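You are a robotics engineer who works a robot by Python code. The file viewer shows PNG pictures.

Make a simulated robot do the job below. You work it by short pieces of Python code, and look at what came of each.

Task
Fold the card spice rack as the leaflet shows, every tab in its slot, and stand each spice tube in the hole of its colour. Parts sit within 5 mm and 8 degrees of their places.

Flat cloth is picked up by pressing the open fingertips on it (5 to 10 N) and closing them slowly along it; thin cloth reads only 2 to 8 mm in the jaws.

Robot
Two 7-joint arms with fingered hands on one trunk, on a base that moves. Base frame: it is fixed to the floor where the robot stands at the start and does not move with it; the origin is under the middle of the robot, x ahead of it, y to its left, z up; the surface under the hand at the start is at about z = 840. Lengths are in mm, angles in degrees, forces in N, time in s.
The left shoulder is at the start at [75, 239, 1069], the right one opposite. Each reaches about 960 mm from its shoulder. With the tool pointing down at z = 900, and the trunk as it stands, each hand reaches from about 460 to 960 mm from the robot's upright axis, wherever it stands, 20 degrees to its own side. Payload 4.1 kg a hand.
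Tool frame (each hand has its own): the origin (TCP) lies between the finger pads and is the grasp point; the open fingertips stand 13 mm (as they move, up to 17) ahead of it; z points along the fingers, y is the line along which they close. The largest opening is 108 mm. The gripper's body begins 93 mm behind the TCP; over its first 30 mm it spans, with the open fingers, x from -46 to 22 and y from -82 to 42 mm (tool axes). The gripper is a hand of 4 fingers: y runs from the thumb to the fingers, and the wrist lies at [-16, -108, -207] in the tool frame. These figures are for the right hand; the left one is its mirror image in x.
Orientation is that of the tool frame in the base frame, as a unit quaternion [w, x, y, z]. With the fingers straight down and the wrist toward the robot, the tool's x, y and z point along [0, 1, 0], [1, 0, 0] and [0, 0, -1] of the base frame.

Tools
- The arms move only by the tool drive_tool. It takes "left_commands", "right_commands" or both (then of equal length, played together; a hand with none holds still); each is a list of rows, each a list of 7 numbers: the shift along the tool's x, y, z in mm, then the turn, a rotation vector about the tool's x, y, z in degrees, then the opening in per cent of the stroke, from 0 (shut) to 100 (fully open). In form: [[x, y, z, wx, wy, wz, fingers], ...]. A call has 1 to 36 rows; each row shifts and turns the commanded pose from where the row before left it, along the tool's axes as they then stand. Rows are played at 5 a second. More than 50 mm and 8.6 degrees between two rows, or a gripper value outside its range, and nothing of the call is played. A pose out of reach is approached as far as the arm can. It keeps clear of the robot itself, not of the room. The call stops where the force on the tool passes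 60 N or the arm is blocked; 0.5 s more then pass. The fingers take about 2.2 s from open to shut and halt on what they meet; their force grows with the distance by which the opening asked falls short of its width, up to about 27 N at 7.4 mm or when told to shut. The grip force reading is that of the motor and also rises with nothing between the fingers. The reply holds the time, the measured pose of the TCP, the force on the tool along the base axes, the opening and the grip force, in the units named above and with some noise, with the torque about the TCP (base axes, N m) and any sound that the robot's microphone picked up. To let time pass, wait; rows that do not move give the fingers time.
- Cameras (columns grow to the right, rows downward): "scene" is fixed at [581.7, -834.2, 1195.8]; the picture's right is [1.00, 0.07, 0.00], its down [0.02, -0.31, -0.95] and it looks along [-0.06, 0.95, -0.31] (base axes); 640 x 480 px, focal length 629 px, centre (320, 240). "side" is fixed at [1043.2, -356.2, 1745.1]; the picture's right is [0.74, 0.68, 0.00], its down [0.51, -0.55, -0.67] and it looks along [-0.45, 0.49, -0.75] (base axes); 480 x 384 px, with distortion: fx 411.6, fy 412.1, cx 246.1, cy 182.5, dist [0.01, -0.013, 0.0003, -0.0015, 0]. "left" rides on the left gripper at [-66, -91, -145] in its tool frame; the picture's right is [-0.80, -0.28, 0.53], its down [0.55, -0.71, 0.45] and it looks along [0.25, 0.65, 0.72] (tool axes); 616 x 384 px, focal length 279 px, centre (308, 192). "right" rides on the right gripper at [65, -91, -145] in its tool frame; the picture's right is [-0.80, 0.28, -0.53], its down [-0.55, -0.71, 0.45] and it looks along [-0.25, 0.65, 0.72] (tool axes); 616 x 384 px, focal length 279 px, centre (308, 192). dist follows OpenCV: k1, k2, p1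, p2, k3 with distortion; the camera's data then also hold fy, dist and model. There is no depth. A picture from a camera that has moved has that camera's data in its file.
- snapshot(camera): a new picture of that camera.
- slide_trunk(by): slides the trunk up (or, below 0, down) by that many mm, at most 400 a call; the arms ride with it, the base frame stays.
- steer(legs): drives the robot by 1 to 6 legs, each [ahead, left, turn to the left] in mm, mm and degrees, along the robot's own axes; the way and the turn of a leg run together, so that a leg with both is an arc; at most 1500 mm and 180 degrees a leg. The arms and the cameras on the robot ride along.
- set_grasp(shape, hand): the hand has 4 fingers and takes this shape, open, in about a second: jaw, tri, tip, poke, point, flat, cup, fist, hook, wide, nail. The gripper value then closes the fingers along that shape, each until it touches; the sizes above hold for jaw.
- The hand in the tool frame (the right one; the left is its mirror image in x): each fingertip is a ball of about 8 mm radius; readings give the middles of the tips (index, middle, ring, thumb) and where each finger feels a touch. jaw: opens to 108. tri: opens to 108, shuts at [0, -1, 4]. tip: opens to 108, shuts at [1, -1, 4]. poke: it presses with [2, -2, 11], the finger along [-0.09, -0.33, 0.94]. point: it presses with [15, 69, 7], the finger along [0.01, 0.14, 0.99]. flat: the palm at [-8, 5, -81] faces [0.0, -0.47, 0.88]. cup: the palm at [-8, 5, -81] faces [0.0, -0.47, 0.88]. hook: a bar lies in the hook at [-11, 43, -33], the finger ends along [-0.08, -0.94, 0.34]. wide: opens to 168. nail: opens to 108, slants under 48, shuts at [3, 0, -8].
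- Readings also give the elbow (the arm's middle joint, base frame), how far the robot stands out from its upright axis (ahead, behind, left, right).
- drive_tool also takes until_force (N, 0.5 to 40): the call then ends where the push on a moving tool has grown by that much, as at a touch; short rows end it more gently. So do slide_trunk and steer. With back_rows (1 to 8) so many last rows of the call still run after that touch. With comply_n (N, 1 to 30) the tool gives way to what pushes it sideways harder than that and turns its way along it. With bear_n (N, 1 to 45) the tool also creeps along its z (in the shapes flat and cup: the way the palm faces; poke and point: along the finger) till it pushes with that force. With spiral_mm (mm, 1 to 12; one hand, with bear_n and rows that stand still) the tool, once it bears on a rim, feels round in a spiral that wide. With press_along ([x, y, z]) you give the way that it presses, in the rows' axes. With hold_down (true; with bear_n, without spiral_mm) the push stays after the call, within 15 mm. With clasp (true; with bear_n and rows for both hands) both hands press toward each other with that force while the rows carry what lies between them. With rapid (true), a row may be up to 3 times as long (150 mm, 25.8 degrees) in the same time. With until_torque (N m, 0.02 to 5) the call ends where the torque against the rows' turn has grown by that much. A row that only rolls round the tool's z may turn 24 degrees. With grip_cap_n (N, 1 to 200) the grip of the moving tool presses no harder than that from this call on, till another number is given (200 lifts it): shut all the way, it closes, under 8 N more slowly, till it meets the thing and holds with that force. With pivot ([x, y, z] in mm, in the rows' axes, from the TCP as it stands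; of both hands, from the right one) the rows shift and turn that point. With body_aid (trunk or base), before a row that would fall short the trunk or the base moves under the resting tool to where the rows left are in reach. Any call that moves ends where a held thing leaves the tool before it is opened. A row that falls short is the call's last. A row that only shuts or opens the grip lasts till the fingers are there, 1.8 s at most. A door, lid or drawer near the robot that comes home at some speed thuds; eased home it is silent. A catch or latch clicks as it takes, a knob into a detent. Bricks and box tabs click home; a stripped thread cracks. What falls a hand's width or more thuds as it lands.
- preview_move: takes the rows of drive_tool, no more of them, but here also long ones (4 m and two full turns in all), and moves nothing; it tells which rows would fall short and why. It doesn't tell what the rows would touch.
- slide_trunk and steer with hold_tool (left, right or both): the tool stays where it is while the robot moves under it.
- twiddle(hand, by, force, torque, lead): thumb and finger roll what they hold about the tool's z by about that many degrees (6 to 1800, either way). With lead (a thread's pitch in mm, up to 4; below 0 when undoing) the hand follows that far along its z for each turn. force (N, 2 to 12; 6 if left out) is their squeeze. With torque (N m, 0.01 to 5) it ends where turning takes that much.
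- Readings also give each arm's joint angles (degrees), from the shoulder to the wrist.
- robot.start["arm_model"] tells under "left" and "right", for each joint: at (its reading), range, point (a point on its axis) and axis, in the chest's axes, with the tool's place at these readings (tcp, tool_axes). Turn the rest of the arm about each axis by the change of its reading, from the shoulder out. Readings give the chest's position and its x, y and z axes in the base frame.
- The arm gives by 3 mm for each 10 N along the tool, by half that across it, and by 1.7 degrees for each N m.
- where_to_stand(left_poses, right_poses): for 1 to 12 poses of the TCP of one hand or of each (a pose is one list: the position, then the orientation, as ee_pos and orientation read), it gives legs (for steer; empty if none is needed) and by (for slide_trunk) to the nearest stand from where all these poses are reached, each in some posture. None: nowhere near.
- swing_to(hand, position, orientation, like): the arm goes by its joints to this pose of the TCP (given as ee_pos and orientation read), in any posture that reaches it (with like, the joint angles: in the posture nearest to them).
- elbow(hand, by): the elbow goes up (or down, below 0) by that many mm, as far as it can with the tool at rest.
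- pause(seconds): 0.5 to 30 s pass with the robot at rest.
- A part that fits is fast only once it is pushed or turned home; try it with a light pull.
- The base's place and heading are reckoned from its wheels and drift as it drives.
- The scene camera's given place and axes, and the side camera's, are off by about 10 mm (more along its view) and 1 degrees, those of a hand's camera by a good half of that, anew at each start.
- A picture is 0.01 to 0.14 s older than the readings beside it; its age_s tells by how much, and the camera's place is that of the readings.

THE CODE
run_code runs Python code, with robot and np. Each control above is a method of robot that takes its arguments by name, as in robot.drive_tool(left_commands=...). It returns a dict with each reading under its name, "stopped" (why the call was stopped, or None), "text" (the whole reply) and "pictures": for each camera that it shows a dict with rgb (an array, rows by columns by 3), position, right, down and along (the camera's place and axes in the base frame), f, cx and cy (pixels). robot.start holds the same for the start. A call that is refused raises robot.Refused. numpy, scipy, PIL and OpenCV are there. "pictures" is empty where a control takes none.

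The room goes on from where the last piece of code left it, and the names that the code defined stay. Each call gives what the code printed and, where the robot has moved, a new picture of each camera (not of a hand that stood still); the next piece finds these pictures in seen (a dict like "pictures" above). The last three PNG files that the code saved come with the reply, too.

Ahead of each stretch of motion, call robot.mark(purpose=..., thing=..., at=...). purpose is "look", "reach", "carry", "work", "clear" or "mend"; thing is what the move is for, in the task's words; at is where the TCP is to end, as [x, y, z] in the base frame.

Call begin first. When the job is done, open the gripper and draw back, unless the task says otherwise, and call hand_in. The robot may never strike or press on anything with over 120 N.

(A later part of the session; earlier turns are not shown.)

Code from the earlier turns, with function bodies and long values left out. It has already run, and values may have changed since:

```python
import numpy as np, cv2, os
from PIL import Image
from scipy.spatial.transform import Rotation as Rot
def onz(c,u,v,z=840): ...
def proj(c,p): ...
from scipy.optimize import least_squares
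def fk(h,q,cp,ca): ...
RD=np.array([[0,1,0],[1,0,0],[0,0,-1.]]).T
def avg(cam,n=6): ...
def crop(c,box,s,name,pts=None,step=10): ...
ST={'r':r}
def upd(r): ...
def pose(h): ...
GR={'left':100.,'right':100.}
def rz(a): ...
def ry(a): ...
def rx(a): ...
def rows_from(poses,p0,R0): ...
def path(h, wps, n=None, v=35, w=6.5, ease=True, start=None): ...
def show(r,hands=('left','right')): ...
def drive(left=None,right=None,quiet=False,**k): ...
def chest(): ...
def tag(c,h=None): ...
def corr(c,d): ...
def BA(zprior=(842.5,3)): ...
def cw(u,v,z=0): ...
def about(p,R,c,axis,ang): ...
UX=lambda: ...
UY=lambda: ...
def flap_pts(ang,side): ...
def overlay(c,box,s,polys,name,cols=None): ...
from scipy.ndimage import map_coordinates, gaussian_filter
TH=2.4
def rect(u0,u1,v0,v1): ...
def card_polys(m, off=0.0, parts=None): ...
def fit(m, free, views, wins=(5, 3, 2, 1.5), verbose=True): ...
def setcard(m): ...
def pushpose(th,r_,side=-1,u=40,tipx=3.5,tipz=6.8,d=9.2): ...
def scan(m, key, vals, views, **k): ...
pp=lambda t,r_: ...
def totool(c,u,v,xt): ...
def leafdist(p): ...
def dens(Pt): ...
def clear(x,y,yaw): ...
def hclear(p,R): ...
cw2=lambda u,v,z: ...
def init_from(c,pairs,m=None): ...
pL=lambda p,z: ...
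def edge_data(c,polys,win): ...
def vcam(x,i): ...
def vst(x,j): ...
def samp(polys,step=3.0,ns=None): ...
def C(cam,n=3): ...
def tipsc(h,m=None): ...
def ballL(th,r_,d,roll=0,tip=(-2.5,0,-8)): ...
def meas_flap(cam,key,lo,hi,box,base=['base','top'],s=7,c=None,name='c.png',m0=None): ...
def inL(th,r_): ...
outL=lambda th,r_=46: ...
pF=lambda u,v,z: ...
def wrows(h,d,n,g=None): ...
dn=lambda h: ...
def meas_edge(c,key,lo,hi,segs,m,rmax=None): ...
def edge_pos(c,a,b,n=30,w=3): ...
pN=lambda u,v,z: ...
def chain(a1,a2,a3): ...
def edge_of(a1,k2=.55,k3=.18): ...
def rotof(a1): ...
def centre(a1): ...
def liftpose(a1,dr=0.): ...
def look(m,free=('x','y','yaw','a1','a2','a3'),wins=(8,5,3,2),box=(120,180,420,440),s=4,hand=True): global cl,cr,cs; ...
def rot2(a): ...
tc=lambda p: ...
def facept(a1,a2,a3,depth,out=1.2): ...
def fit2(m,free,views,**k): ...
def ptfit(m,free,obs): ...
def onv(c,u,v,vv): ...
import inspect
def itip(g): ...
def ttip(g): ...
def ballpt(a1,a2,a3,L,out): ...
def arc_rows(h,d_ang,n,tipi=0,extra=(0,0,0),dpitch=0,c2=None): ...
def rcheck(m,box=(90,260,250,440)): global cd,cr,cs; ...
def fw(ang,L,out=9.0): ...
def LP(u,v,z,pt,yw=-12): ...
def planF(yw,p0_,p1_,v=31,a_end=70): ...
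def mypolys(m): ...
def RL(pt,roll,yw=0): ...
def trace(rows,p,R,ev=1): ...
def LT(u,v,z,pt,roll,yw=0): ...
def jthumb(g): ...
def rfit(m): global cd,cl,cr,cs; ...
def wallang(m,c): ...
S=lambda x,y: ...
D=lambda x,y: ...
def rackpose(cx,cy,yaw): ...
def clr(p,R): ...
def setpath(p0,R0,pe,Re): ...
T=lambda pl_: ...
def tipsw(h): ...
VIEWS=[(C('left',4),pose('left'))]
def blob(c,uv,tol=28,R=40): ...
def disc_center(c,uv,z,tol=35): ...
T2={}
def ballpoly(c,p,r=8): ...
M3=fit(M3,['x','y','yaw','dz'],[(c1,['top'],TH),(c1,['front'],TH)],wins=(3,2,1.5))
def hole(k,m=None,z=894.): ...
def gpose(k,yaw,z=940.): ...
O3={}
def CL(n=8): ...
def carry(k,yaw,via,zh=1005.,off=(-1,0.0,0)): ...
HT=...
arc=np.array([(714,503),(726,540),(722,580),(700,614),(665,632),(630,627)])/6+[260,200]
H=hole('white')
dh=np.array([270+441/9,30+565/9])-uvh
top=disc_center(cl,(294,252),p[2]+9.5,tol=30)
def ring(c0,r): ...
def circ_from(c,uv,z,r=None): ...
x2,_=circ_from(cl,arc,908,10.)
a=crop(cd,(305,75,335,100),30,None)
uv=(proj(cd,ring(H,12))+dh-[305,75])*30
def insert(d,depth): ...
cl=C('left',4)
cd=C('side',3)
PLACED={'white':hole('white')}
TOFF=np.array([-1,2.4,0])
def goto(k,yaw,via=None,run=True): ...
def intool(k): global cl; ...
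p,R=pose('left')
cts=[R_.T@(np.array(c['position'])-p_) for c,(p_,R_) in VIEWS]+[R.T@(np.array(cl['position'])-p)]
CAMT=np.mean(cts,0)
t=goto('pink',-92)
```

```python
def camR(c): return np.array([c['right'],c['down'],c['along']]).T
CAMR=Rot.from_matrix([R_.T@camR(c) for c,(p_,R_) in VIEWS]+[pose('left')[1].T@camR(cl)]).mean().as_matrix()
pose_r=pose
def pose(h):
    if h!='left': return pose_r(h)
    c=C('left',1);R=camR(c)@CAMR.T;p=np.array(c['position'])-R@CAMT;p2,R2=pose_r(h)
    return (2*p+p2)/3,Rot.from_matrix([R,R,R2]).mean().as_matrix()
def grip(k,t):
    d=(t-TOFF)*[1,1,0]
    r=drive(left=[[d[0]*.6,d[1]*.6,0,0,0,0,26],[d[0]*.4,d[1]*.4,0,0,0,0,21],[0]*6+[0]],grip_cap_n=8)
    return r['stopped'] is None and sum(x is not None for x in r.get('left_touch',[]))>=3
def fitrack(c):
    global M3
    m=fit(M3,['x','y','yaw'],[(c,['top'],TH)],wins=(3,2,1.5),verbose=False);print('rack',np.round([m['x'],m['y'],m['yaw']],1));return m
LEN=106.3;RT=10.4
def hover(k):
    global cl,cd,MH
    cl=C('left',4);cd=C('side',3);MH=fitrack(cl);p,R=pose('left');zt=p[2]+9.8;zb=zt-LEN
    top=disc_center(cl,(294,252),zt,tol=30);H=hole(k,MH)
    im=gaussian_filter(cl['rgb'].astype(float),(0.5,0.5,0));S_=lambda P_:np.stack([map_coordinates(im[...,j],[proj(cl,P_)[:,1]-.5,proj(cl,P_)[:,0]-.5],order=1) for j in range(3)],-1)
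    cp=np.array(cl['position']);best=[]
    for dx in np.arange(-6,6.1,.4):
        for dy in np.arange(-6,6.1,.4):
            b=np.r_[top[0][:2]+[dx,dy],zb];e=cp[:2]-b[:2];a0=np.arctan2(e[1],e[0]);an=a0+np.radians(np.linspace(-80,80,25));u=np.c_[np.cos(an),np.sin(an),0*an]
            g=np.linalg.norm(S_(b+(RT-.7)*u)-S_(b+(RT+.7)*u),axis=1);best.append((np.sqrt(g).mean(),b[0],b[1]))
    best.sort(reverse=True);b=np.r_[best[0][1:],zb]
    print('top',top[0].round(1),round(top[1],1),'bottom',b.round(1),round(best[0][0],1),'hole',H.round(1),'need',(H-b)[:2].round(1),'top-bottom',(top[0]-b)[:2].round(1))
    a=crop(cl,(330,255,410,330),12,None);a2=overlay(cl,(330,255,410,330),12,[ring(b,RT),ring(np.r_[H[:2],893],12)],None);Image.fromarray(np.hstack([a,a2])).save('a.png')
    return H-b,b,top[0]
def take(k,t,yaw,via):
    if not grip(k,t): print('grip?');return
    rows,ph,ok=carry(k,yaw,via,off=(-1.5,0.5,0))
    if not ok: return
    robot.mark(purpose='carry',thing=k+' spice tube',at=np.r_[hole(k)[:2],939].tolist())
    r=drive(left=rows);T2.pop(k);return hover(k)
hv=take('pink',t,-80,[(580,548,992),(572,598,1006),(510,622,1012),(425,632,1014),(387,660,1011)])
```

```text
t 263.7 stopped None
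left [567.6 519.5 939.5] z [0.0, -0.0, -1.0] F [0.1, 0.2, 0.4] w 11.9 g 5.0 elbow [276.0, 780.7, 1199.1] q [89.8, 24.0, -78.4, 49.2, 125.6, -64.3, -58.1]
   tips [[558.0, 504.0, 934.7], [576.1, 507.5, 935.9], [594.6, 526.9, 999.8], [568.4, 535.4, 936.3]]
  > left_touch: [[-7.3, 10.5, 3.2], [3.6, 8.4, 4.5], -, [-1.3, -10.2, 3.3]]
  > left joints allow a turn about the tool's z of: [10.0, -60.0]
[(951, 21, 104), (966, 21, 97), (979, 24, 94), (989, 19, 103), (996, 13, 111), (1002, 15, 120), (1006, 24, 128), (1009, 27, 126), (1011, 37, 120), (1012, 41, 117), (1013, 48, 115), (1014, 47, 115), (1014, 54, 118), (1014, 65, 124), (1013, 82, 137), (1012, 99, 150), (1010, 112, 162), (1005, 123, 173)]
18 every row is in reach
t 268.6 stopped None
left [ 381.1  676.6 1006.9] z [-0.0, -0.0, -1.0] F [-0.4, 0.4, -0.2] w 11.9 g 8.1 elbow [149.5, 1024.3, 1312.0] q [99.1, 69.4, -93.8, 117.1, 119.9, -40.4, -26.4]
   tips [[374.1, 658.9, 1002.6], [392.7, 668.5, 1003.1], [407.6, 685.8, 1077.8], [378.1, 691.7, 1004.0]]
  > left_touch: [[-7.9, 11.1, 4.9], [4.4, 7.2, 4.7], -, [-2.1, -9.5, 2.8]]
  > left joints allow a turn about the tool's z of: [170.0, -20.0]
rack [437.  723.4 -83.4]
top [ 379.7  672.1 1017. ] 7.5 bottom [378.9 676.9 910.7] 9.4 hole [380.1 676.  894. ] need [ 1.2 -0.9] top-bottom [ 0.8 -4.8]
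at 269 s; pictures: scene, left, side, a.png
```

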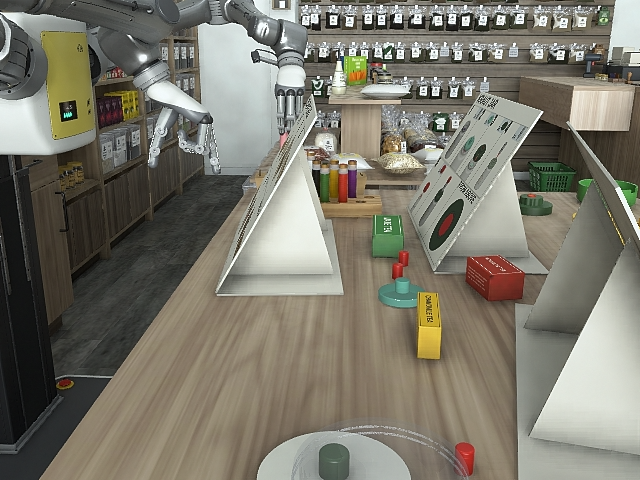

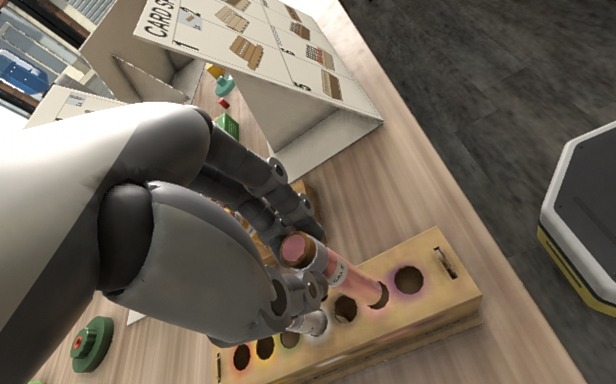

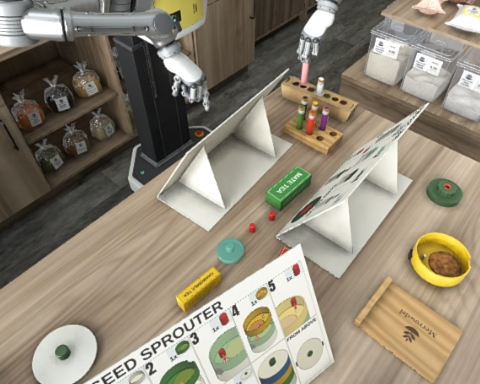

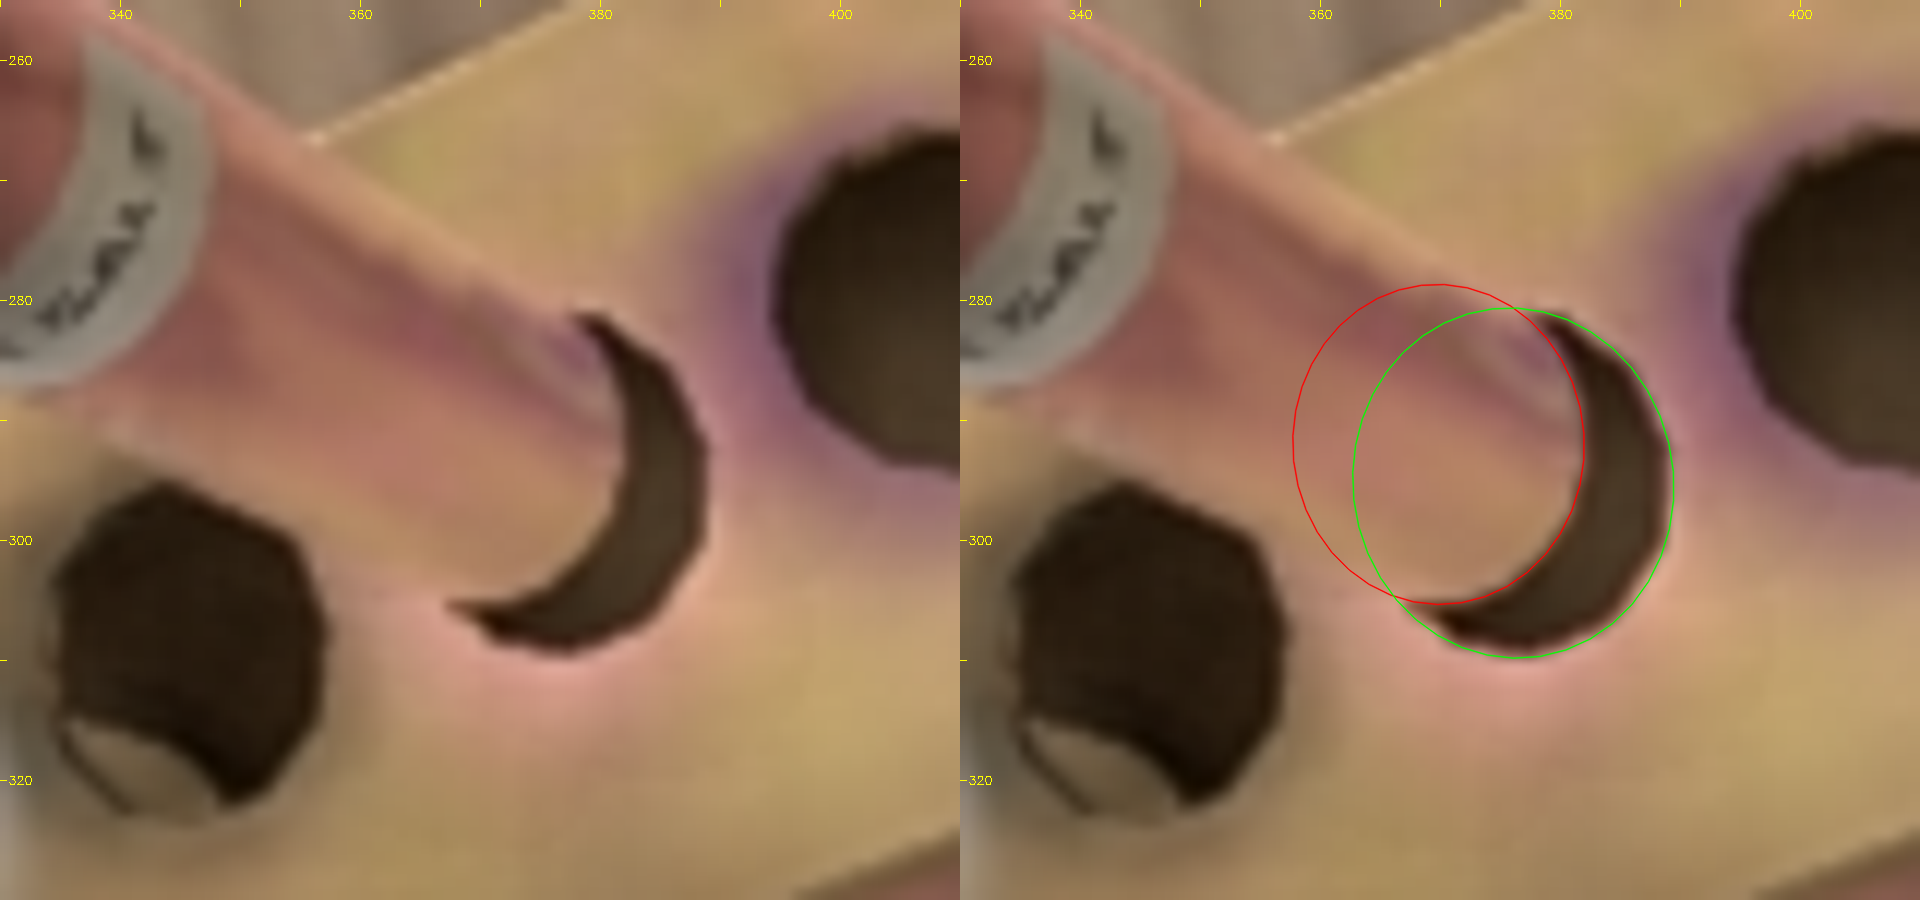

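```python
def insert(k,hv):
    need,b,top=hv;p0,R0=pose('left');ax=(top-b)/np.linalg.norm(top-b);rv=np.cross(ax,[0,0,1.])*0.85;depth=b[2]-842.7
    zs=[2.5,6.5]+list(np.linspace(6.5,depth-3,int(round((depth-9.5)/5))+1)[1:])+[depth-3+1.5*i for i in range(1,5)];poses=[]
    for i,z in enumerate(zs):
        s=[0.55,1][min(i,1)];sr=min(1,(i+1)/3);Q=Rot.from_rotvec(rv*sr).as_matrix()
        poses.append((b+np.r_[need[:2]*s,-z]+Q@(p0-b),Q@R0,0))
    r=drive(left=rows_from(poses,p0,R0)+[[0]*6+[0]],until_force=2.5);p,R=pose('left');print('went down',round(p0[2]-p[2],1),'of',round(depth,1))
    c=C('left',3);m=fitrack(c);overlay(c,(260,170,520,370),4,card_polys(m,TH,['top']),'a.png',[(255,0,0)])
    ok=p0[2]-p[2]>depth-3.5
    if ok: PLACED[k]=hole(k)
    return ok
print(insert('pink',hv))
```

```text
t 272.6 stopped stopped in row 18 (left hand): the force on the tool changed by as much as was asked; the commanded pose now lies on the row's line, as far along as the tool got
left [381.7 679.3 938.7] z [0.01, -0.04, -1.0] F [0.4, 1.1, -0.1] w 13.1 g 7.1 elbow [158.3, 1027.8, 1282.8] q [92.5, 67.6, -97.3, 117.2, 115.0, -32.2, -28.8]
   tips [[375.5, 662.7, 934.2], [392.7, 671.4, 936.6], [407.5, 691.0, 1009.5], [378.7, 694.3, 935.2]]
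  > left_touch: [[-7.2, 11.0, 3.1], [4.7, 6.5, 2.6], -, [-2.2, -9.0, 2.5]]
  > left joints allow a turn about the tool's z of: [170.0, -10.0]
  > stopped in row 18 (left hand): the force on the tool changed by as much as was asked; the commanded pose now lies on the row's line, as far along as the tool got
went down 69.3 of 68.0
rack [436.1 723.4 -83.3]
True
at 273 s; pictures: scene, left, side, a.png
```

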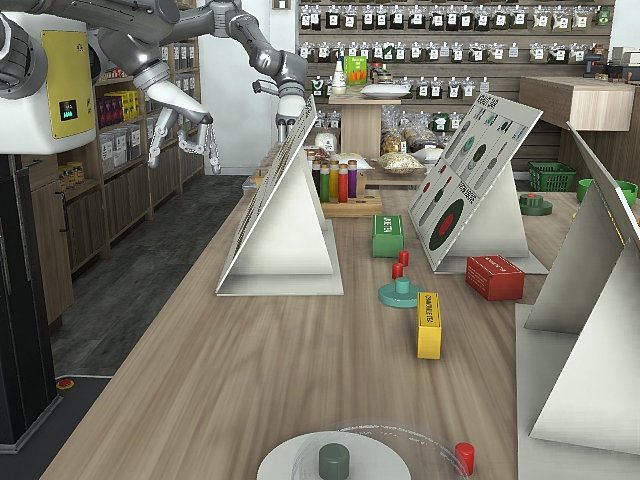

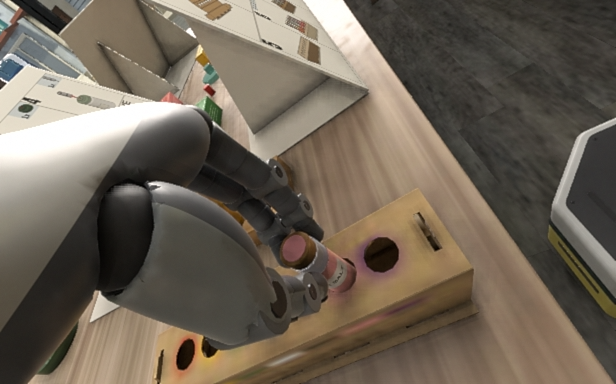

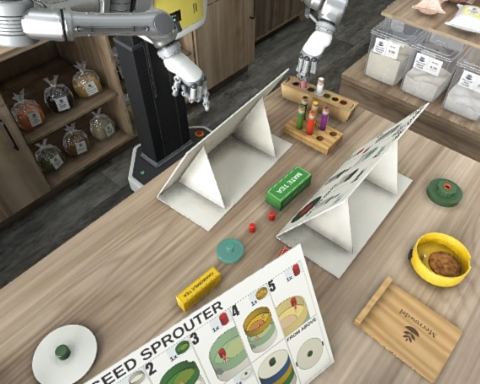

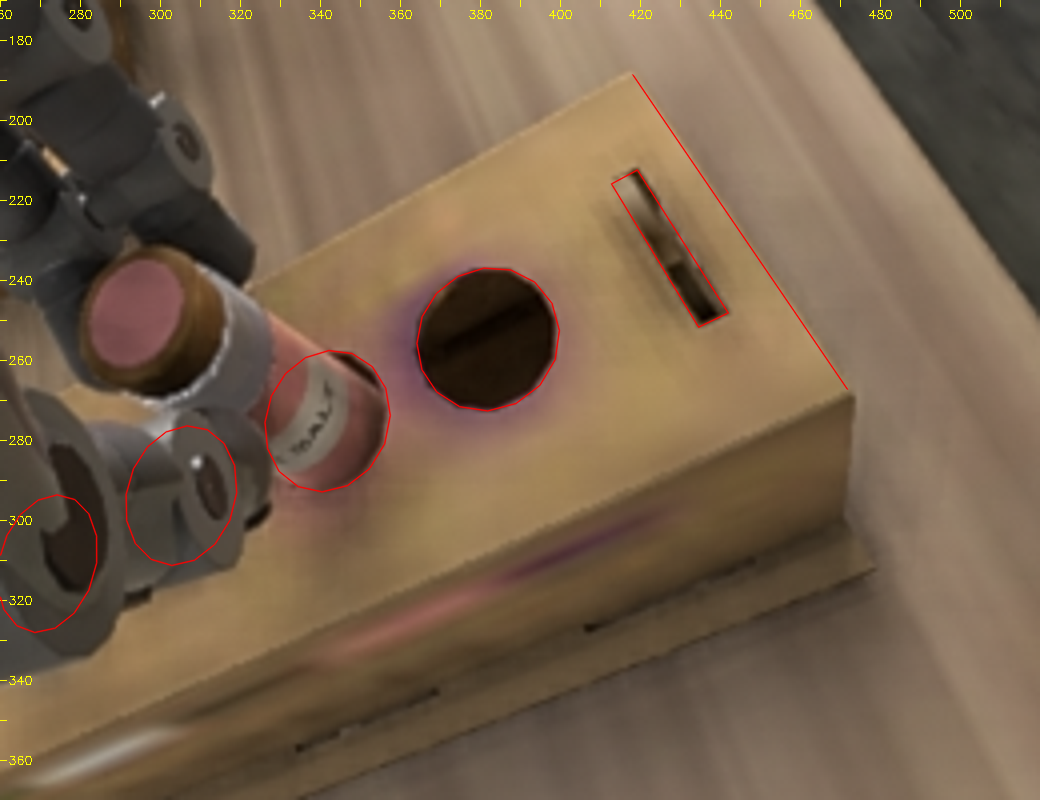

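```python
TOFF=np.array([0,2.2,0]);t=goto('purple',-55)
```

```text
[(0, 174), (4, 174), (16, 170), (24, 158), (30, 145), (30, 133), (33, 121), (37, 111), (33, 102), (26, 96), (24, 96), (22, 100), (15, 107), (6, 115), (3, 121), (3, 126)] 16 every row is in reach
t 277.7 stopped None
left [546.  564.1 938.7] z [-0.0, 0.0, -1.0] F [0.1, -0.2, -0.4] w 29.6 g 0.0 elbow [252.7, 870.8, 1282.3] q [99.9, 40.6, -105.8, 87.5, 104.7, -26.8, 6.1]
   tips [[551.9, 538.7, 934.0], [568.0, 551.1, 934.7], [563.9, 585.8, 998.6], [532.9, 584.4, 935.4]]
  > left joints allow a turn about the tool's z of: [60.0, 0.0]
purple top [547.  562.6 950.3] 7.2 in tool [  0.3   1.5 -12.1] [  0.2   1.6 -11.9] camT [ -63.7  -75.1 -129.7]
at 278 s; pictures: scene, left, side, a.png
```

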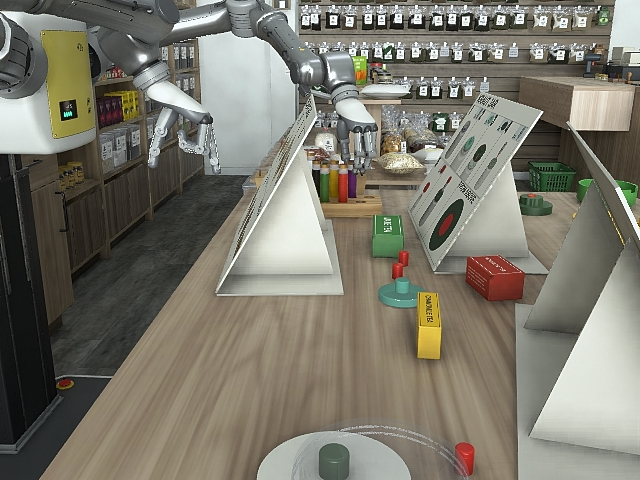

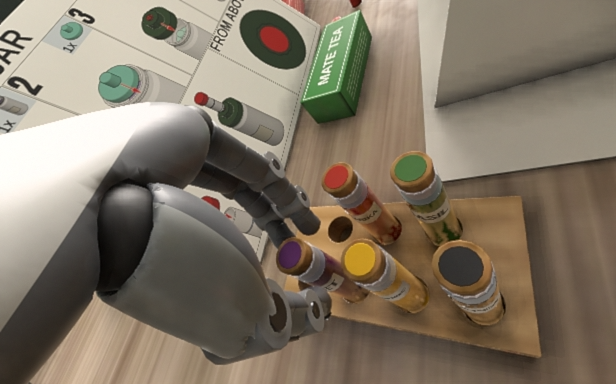

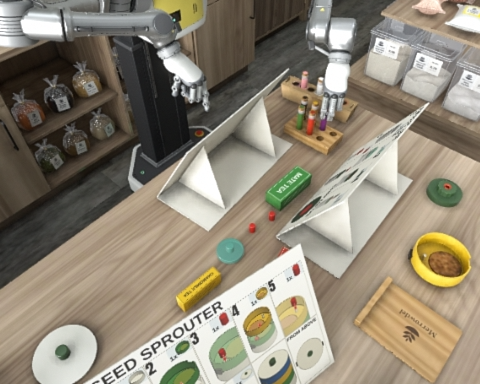

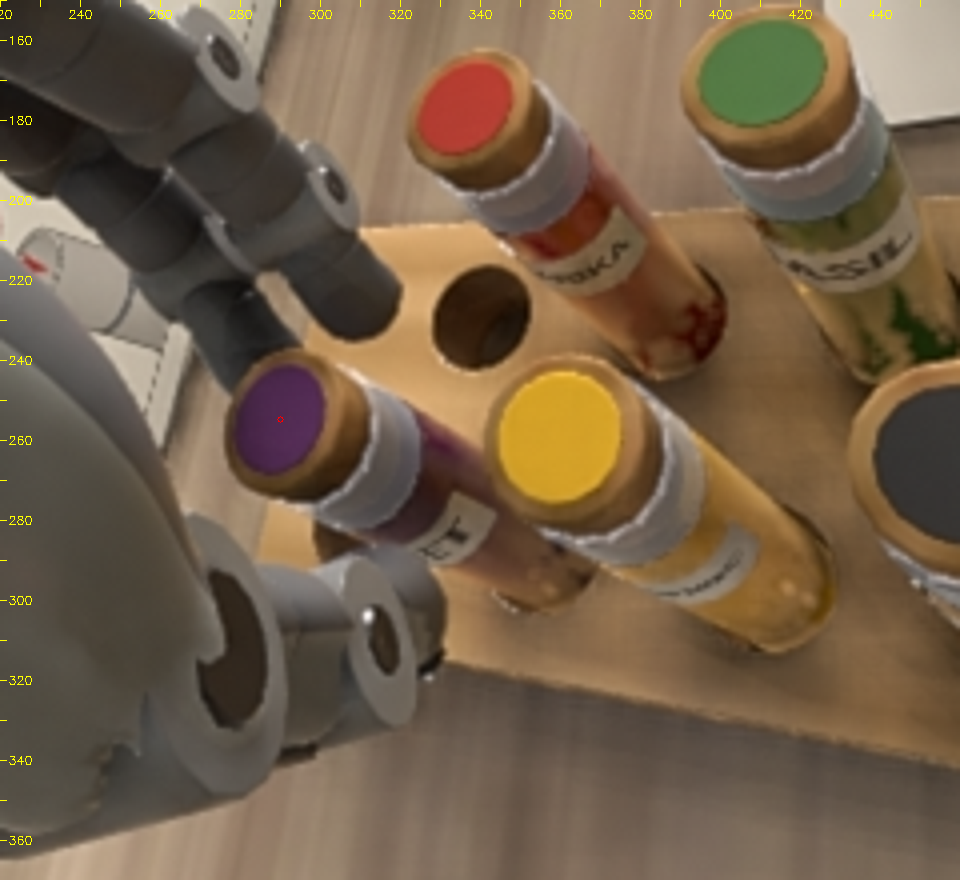

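```python
src=inspect.getsource(hover).replace("zt=p[2]+9.8","zt=p[2]+ZTOP[0]")
exec(src);ZTOP=[10.]
def take(k,t,yaw,via):
    ZTOP[0]=-t[2]-0.3
    if not grip(k,t): print('grip?');return
    rows,ph,ok=carry(k,yaw,via,zh=894+11+LEN-ZTOP[0],off=(-1,0.5,0))
    if not ok: return
    robot.mark(purpose='carry',thing=k+' spice tube',at=np.r_[hole(k)[:2],939].tolist())
    r=drive(left=rows);T2.pop(k);print(r['left_fingertips']);return hover(k)
hv=take('purple',t,-83,[(541,590,994),(495,616,1006),(410,626,1009),(357,646,1007)])
```

```text
t 279.2 stopped None
left [545.9 564.4 939. ] z [-0.0, -0.0, -1.0] F [0.7, -0.5, -0.3] w 19.5 g 0.0 elbow [251.5, 869.7, 1280.8] q [99.9, 40.6, -105.9, 87.5, 104.7, -26.7, 6.1]
   tips [[548.3, 545.9, 935.4], [561.3, 557.9, 934.5], [563.7, 586.2, 998.9], [535.4, 581.2, 935.8]]
  > left joints allow a turn about the tool's z of: [60.0, 0.0]
grip?
at 279 s; pictures: scene, left, side
```

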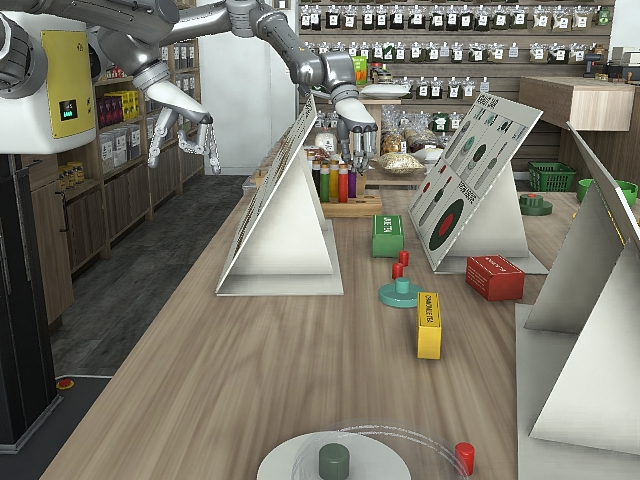

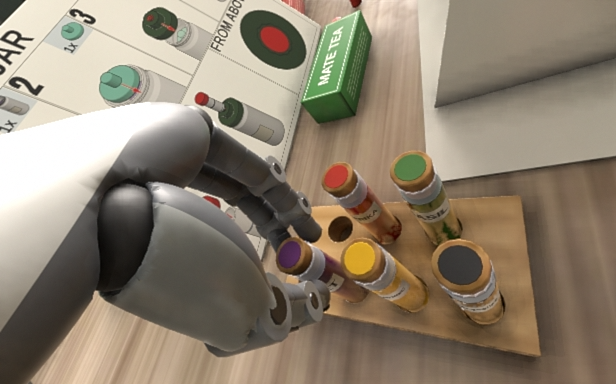

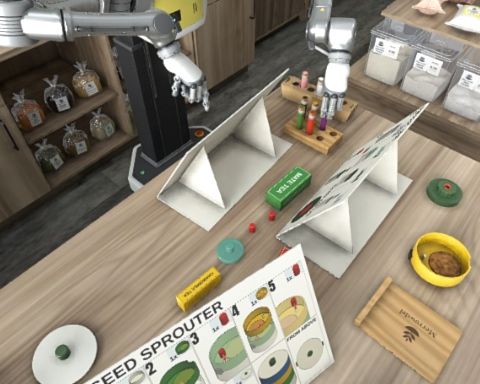

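```python
def gripped():
    r=ST['r'];return sum(x is not None for x in r.get('left_touch',[]))>=3 and r['left_grip_force']>3
def grip(k,t):
    if t is not None:
        d=(t-TOFF)*[1,1,0]
        r=drive(left=[[d[0]*.6,d[1]*.6,0,0,0,0,24],[d[0]*.4,d[1]*.4,0,0,0,0,18],[0]*6+[0],[0]*6+[0]],grip_cap_n=8)
    if not gripped(): r=drive(left=[[0]*6+[0]]*3)
    return gripped()
def take(k,t,yaw,via,again=False):
    ZTOP[0]=-t[2]-0.3
    if not grip(k,None if again else t): print('grip?');return
    rows,ph,ok=carry(k,yaw,via,zh=894+11+LEN-ZTOP[0],off=(-1,0.5,0))
    if not ok: return
    robot.mark(purpose='carry',thing=k+' spice tube',at=np.r_[hole(k)[:2],939].tolist())
    r=drive(left=rows);T2.pop(k);print(r['left_fingertips']);return hover(k)
hv=take('purple',t,-83,[(541,590,994),(495,616,1006),(410,626,1009),(357,646,1007)],again=True)
```

```text
t 280.5 stopped None
left [546.  564.4 938.7] z [-0.0, -0.0, -1.0] F [0.1, -1.0, 0.1] w 15.4 g 4.5 elbow [251.5, 869.7, 1280.8] q [99.9, 40.6, -105.9, 87.5, 104.7, -26.7, 6.1]
   tips [[548.2, 545.9, 934.3], [560.9, 561.2, 934.7], [564.6, 584.9, 1005.5], [536.5, 578.4, 935.5]]
  > left_mean force: [-0.19, -0.08, 0.06]
  > left_touch: [-, [5.3, 6.5, 4.3], -, [0.4, -10.2, 3.0]]
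  > right_mean force: [-0.11, -0.06, -0.34]
  > left joints allow a turn about the tool's z of: [60.0, 0.0]
grip?
at 280 s; pictures: scene, left, side
```

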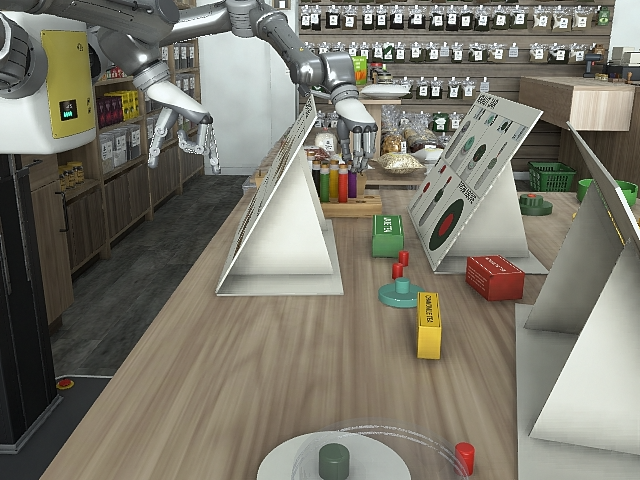

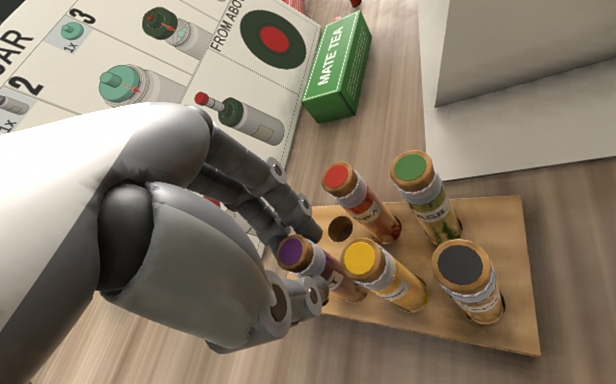

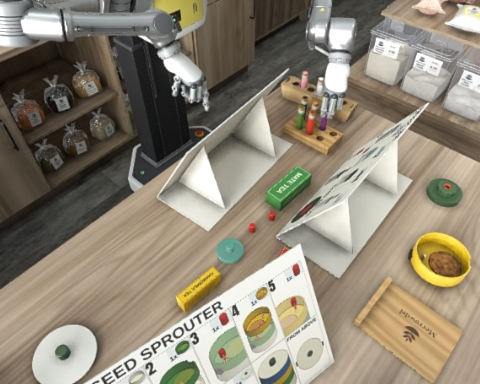

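```python
r=drive(left=[[0]*6+[0]]*3);print(r['left_fingertips'])
cl=C('left',3);crop(cl,(250,190,380,330),7,'a.png');
```

```text
t 281.6 stopped None
left [546.  564.3 939. ] z [-0.0, -0.0, -1.0] F [0.1, -0.7, 0.1] w 13.6 g 5.2 elbow [251.5, 869.7, 1280.8] q [99.9, 40.6, -105.9, 87.5, 104.7, -26.7, 6.1]
   tips [[547.6, 546.8, 935.4], [558.8, 561.5, 934.3], [566.6, 584.0, 1008.8], [536.5, 578.3, 935.8]]
  > left_mean force: [0.13, -0.01, 0.02]
  > left_touch: [[-5.6, 8.3, 4.5], [6.0, 5.6, 5.0], -, [0.0, -11.0, 2.8]]
  > right_mean force: [-0.05, -0.34, -0.17]
  > left joints allow a turn about the tool's z of: [60.0, 0.0]
[[-8.7, 15.3, 3.6], [8.9, 9.6, 4.7], [27.9, -4.4, -69.9], [0.2, -16.9, 3.2]]
at 282 s; pictures: scene, side, a.png
```

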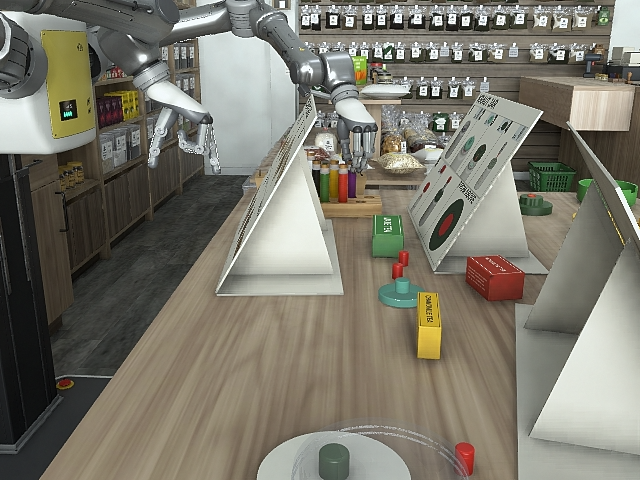

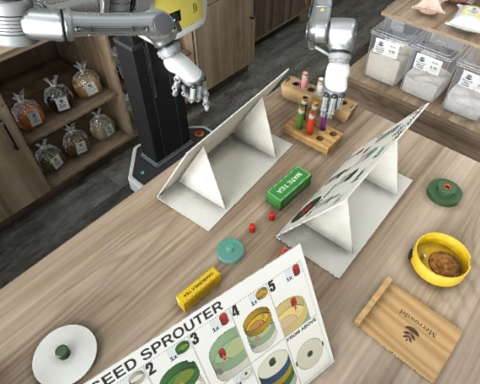

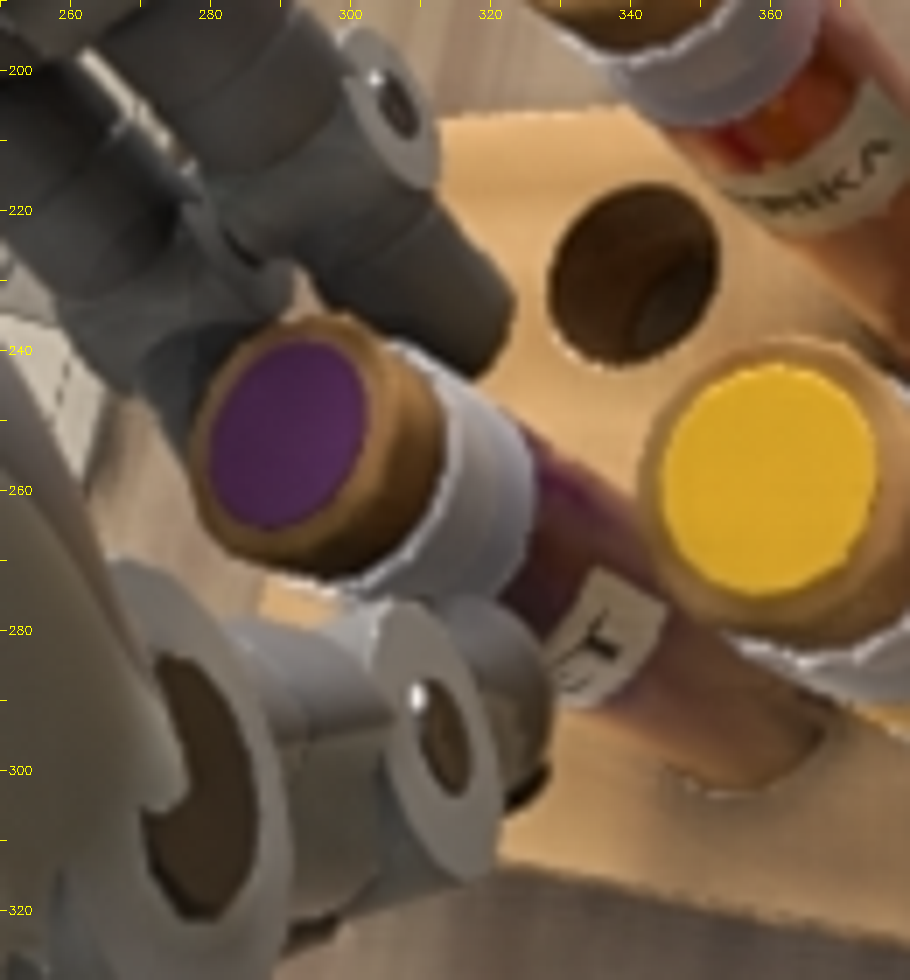

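```python
hv=take('purple',t,-83,[(541,590,994),(495,616,1006),(410,626,1009),(357,646,1007)],again=True)
```

```text
[(950, 20, 121), (965, 20, 115), (979, 20, 110), (991, 23, 112), (998, 26, 113), (1003, 29, 110), (1006, 36, 108), (1007, 40, 108), (1008, 43, 107), (1009, 54, 110), (1009, 69, 117), (1009, 88, 130), (1008, 107, 140), (1007, 120, 148), (1003, 131, 159), (999, 141, 171)]
16 every row is in reach
t 285.4 stopped None
left [ 349.6  674.  1000.5] z [0.0, -0.0, -1.0] F [-0.7, -0.6, -0.4] w 12.9 g 5.2 elbow [137.2, 1036.3, 1313.5] q [98.9, 71.5, -94.7, 123.0, 117.6, -38.3, -25.3]
   tips [[342.9, 657.7, 996.9], [360.7, 665.0, 996.1], [375.8, 682.6, 1071.6], [347.7, 690.8, 997.3]]
  > left_touch: [[-5.6, 8.4, 4.2], [5.1, 5.8, 4.7], -, [-0.1, -11.3, 3.1]]
  > left joints allow a turn about the tool's z of: [180.0, -10.0]
[[-8.7, 15.3, 3.6], [9.9, 10.3, 4.4], [27.2, -5.1, -71.1], [0.2, -16.9, 3.2]]
rack [436.2 722.2 -83.2]
top [ 348.8  671.7 1011.5] 7.8 bottom [344.8 675.3 905.2] 9.3 hole [348.6 671.  894. ] need [ 3.8 -4.2] top-bottom [ 4.  -3.6]
at 285 s; pictures: scene, left, side, a.png
```

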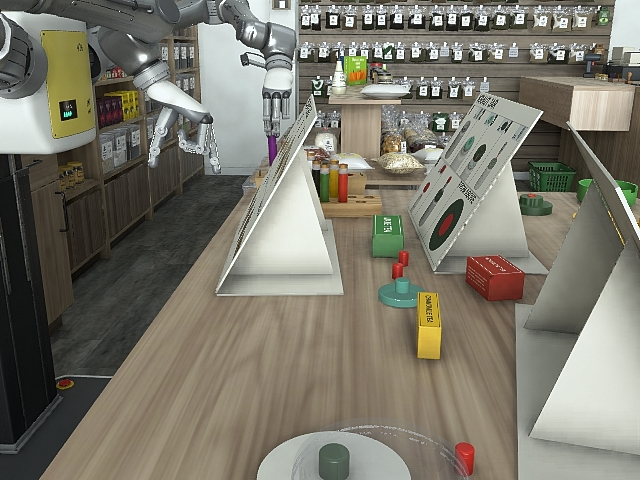

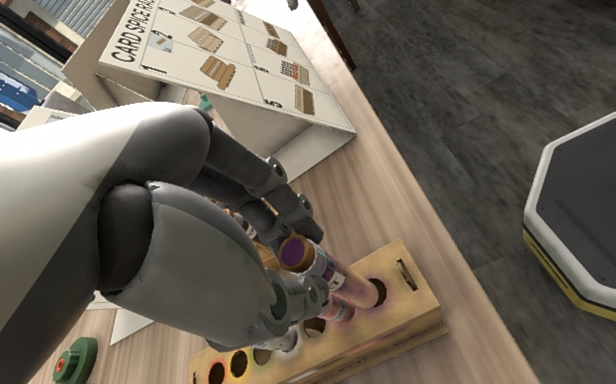

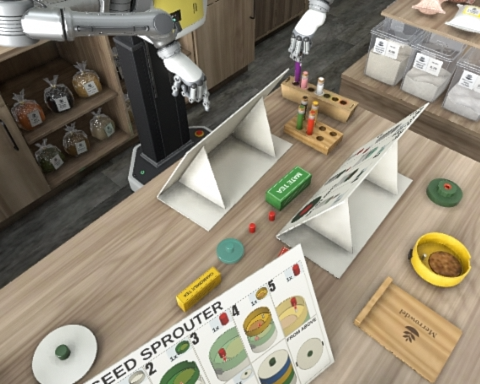

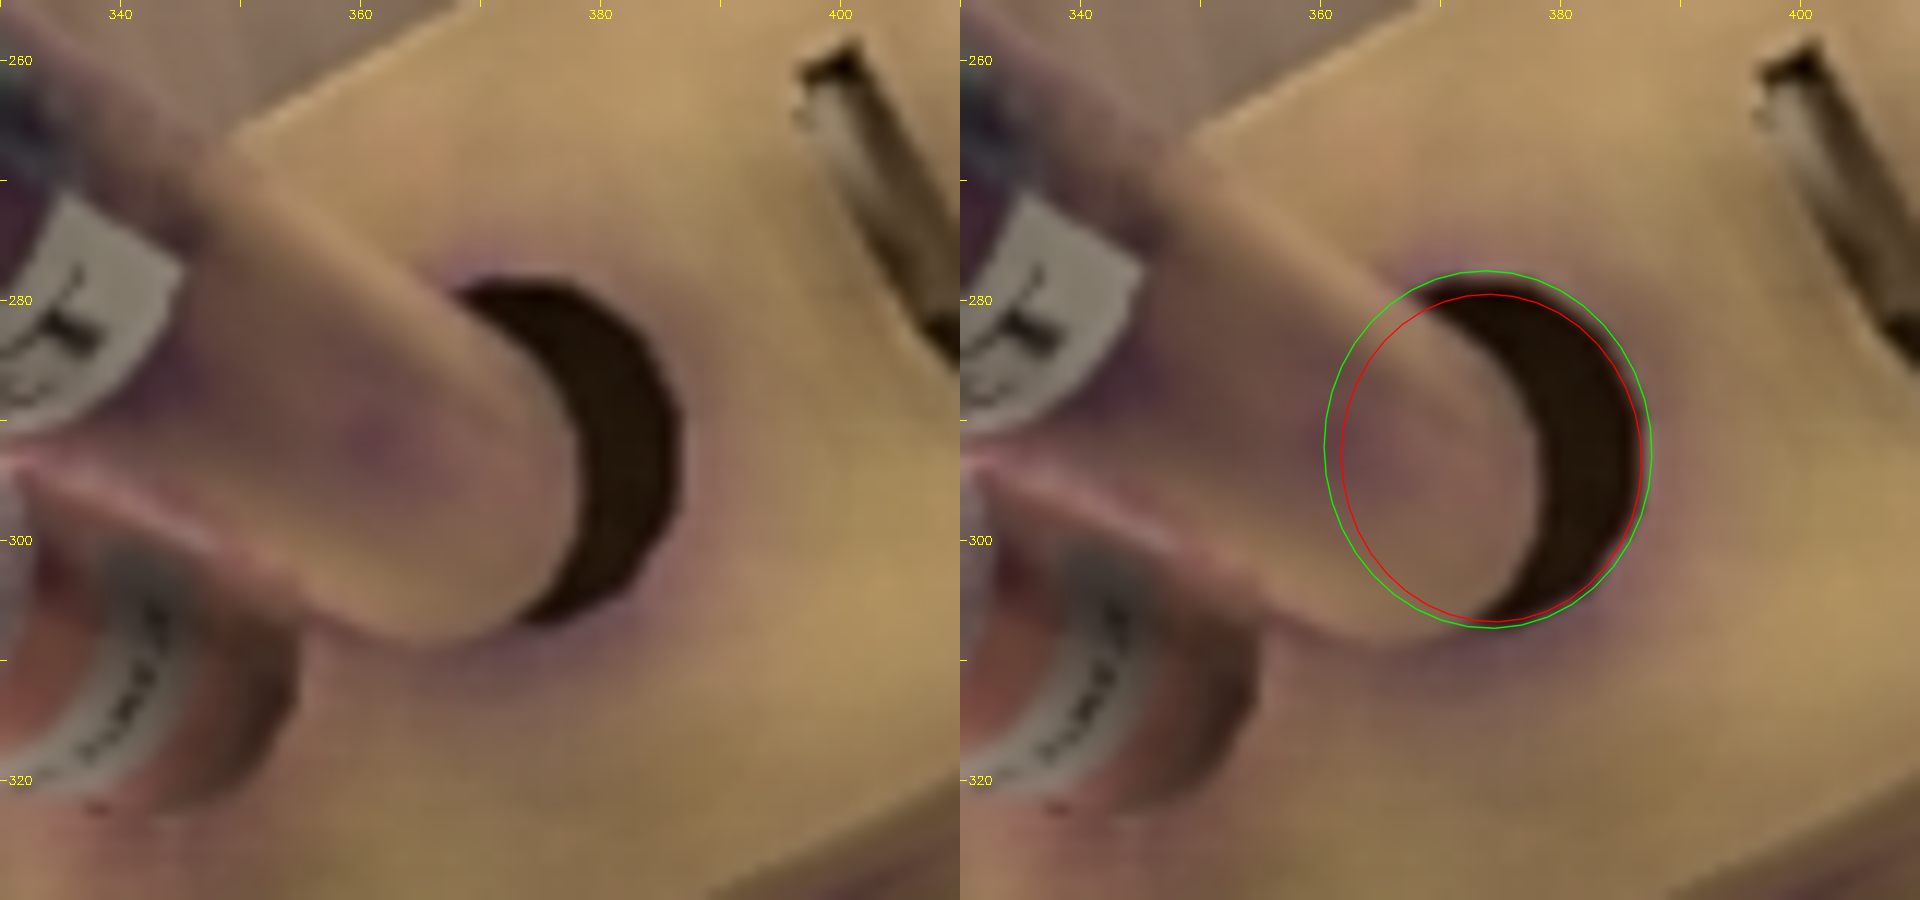

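```python
def hover(k):
    global cl,cd,MH
    cl=C('left',4);cd=C('side',3);MH=fitrack(cl);p,R=pose('left');zt=p[2]+ZTOP[0];zb=zt-LEN
    top=disc_center(cl,(293,252),zt,tol=30);H=hole(k,MH)
    im=gaussian_filter(cl['rgb'].astype(float),(0.5,0.5,0))
    def S_(P_):
        uv=proj(cl,P_);return np.stack([map_coordinates(im[...,j],[uv[:,1]-.5,uv[:,0]-.5],order=1) for j in range(3)],-1)
    cp=np.array(cl['position']);best=[]
    for dx in np.arange(-8,8.1,.4):
        for dy in np.arange(-8,9.1,.4):
            b=np.r_[top[0][:2]+[dx,dy],zb];e=cp[:2]-b[:2];a0=np.arctan2(e[1],e[0]);an=a0+np.radians(np.linspace(-85,85,25));u=np.c_[np.cos(an),np.sin(an),0*an]
            a_,b_=S_(b+(RT-.7)*u),S_(b+(RT+.7)*u);g=np.linalg.norm(a_-b_,axis=1)*(a_.sum(1)>150);best.append((np.sqrt(g).mean(),b[0],b[1]))
    best.sort(reverse=True);b=np.r_[best[0][1:],zb]
    print('top',top[0].round(1),round(top[1],1),'bottom',b.round(1),round(best[0][0],1),'hole',H.round(1),'need',(H-b)[:2].round(1),'top-bottom',(top[0]-b)[:2].round(1))
    a=crop(cl,(330,255,410,330),10,None);a2=overlay(cl,(330,255,410,330),10,[ring(b,RT),ring(np.r_[H[:2],893],12)],None);Image.fromarray(np.hstack([a,a2])).save('a.png')
    return H-b,b,top[0]
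hv=hover('purple')
```

```text
rack [436.2 722.2 -83.2]
top [ 348.8  671.7 1011.5] 7.7 bottom [351.6 674.5 905.2] 9.0 hole [348.6 671.  894. ] need [-3.  -3.5] top-bottom [-2.8 -2.8]
at 285 s; pictures: a.png
```

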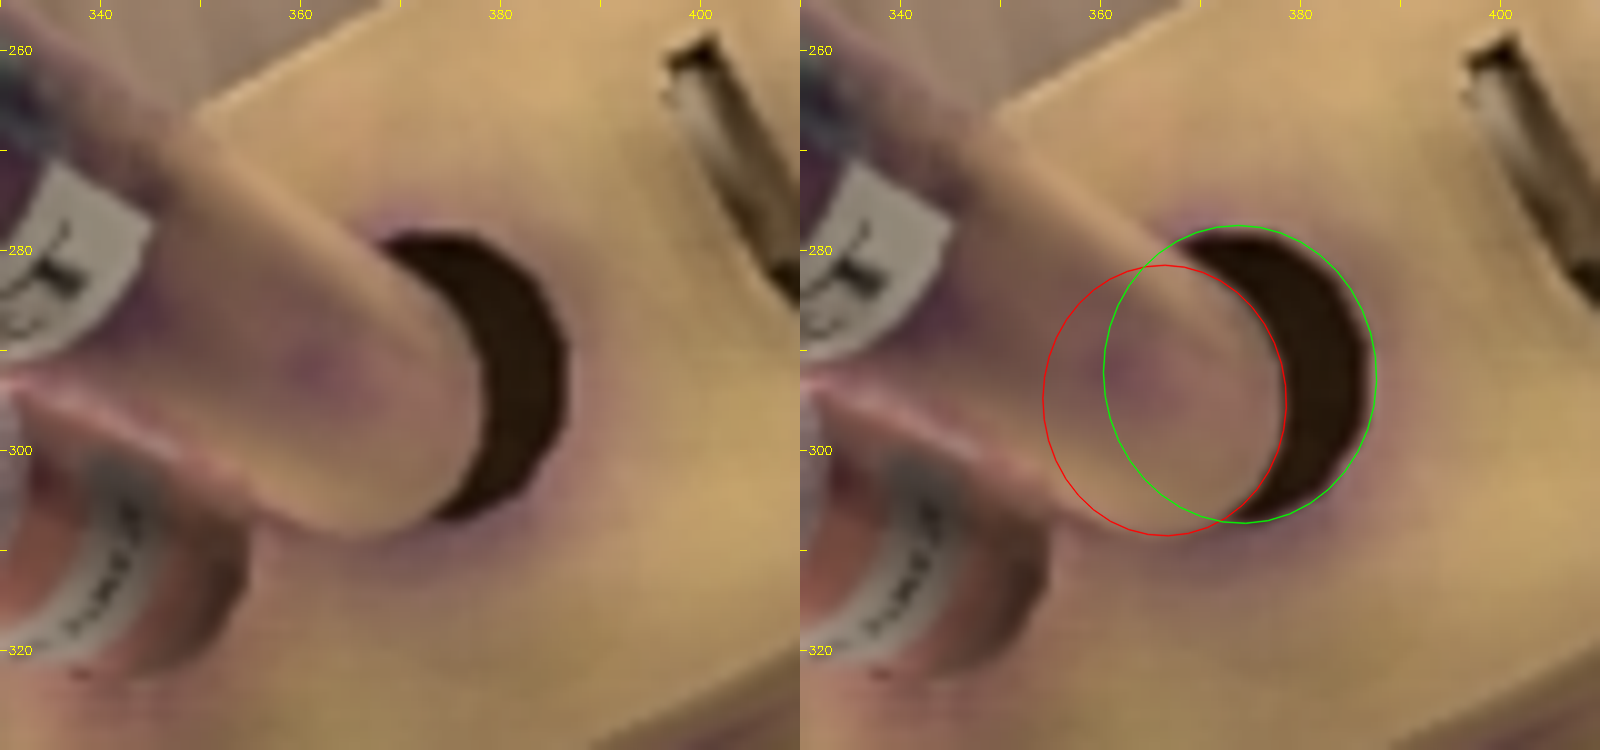

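```python
hv=(hv[0],hv[1],hv[2]+[-0.5,1.0,0]);print(insert('purple',hv))
```

```text
t 289.5 stopped stopped in row 18 (left hand): the force on the tool changed by as much as was asked; the commanded pose now lies on the row's line, as far along as the tool got
left [349.2 672.8 936.1] z [-0.03, -0.01, -1.0] F [0.6, 0.0, 0.4] w 13.9 g 6.5 elbow [154.2, 1027.7, 1282.3] q [93.3, 68.2, -97.8, 121.9, 113.2, -33.1, -26.1]
   tips [[342.4, 656.5, 932.9], [360.2, 663.7, 931.5], [377.3, 682.2, 1006.4], [347.2, 689.6, 932.7]]
  > left_touch: [[-6.6, 9.4, 4.1], [4.4, 6.1, 5.5], -, [-0.4, -10.1, 4.3]]
  > left joints allow a turn about the tool's z of: [180.0, -10.0]
  > stopped in row 18 (left hand): the force on the tool changed by as much as was asked; the commanded pose now lies on the row's line, as far along as the tool got
went down 62.4 of 62.5
rack [436.3 721.4 -83.2]
True
at 290 s; pictures: scene, left, side, a.png
```

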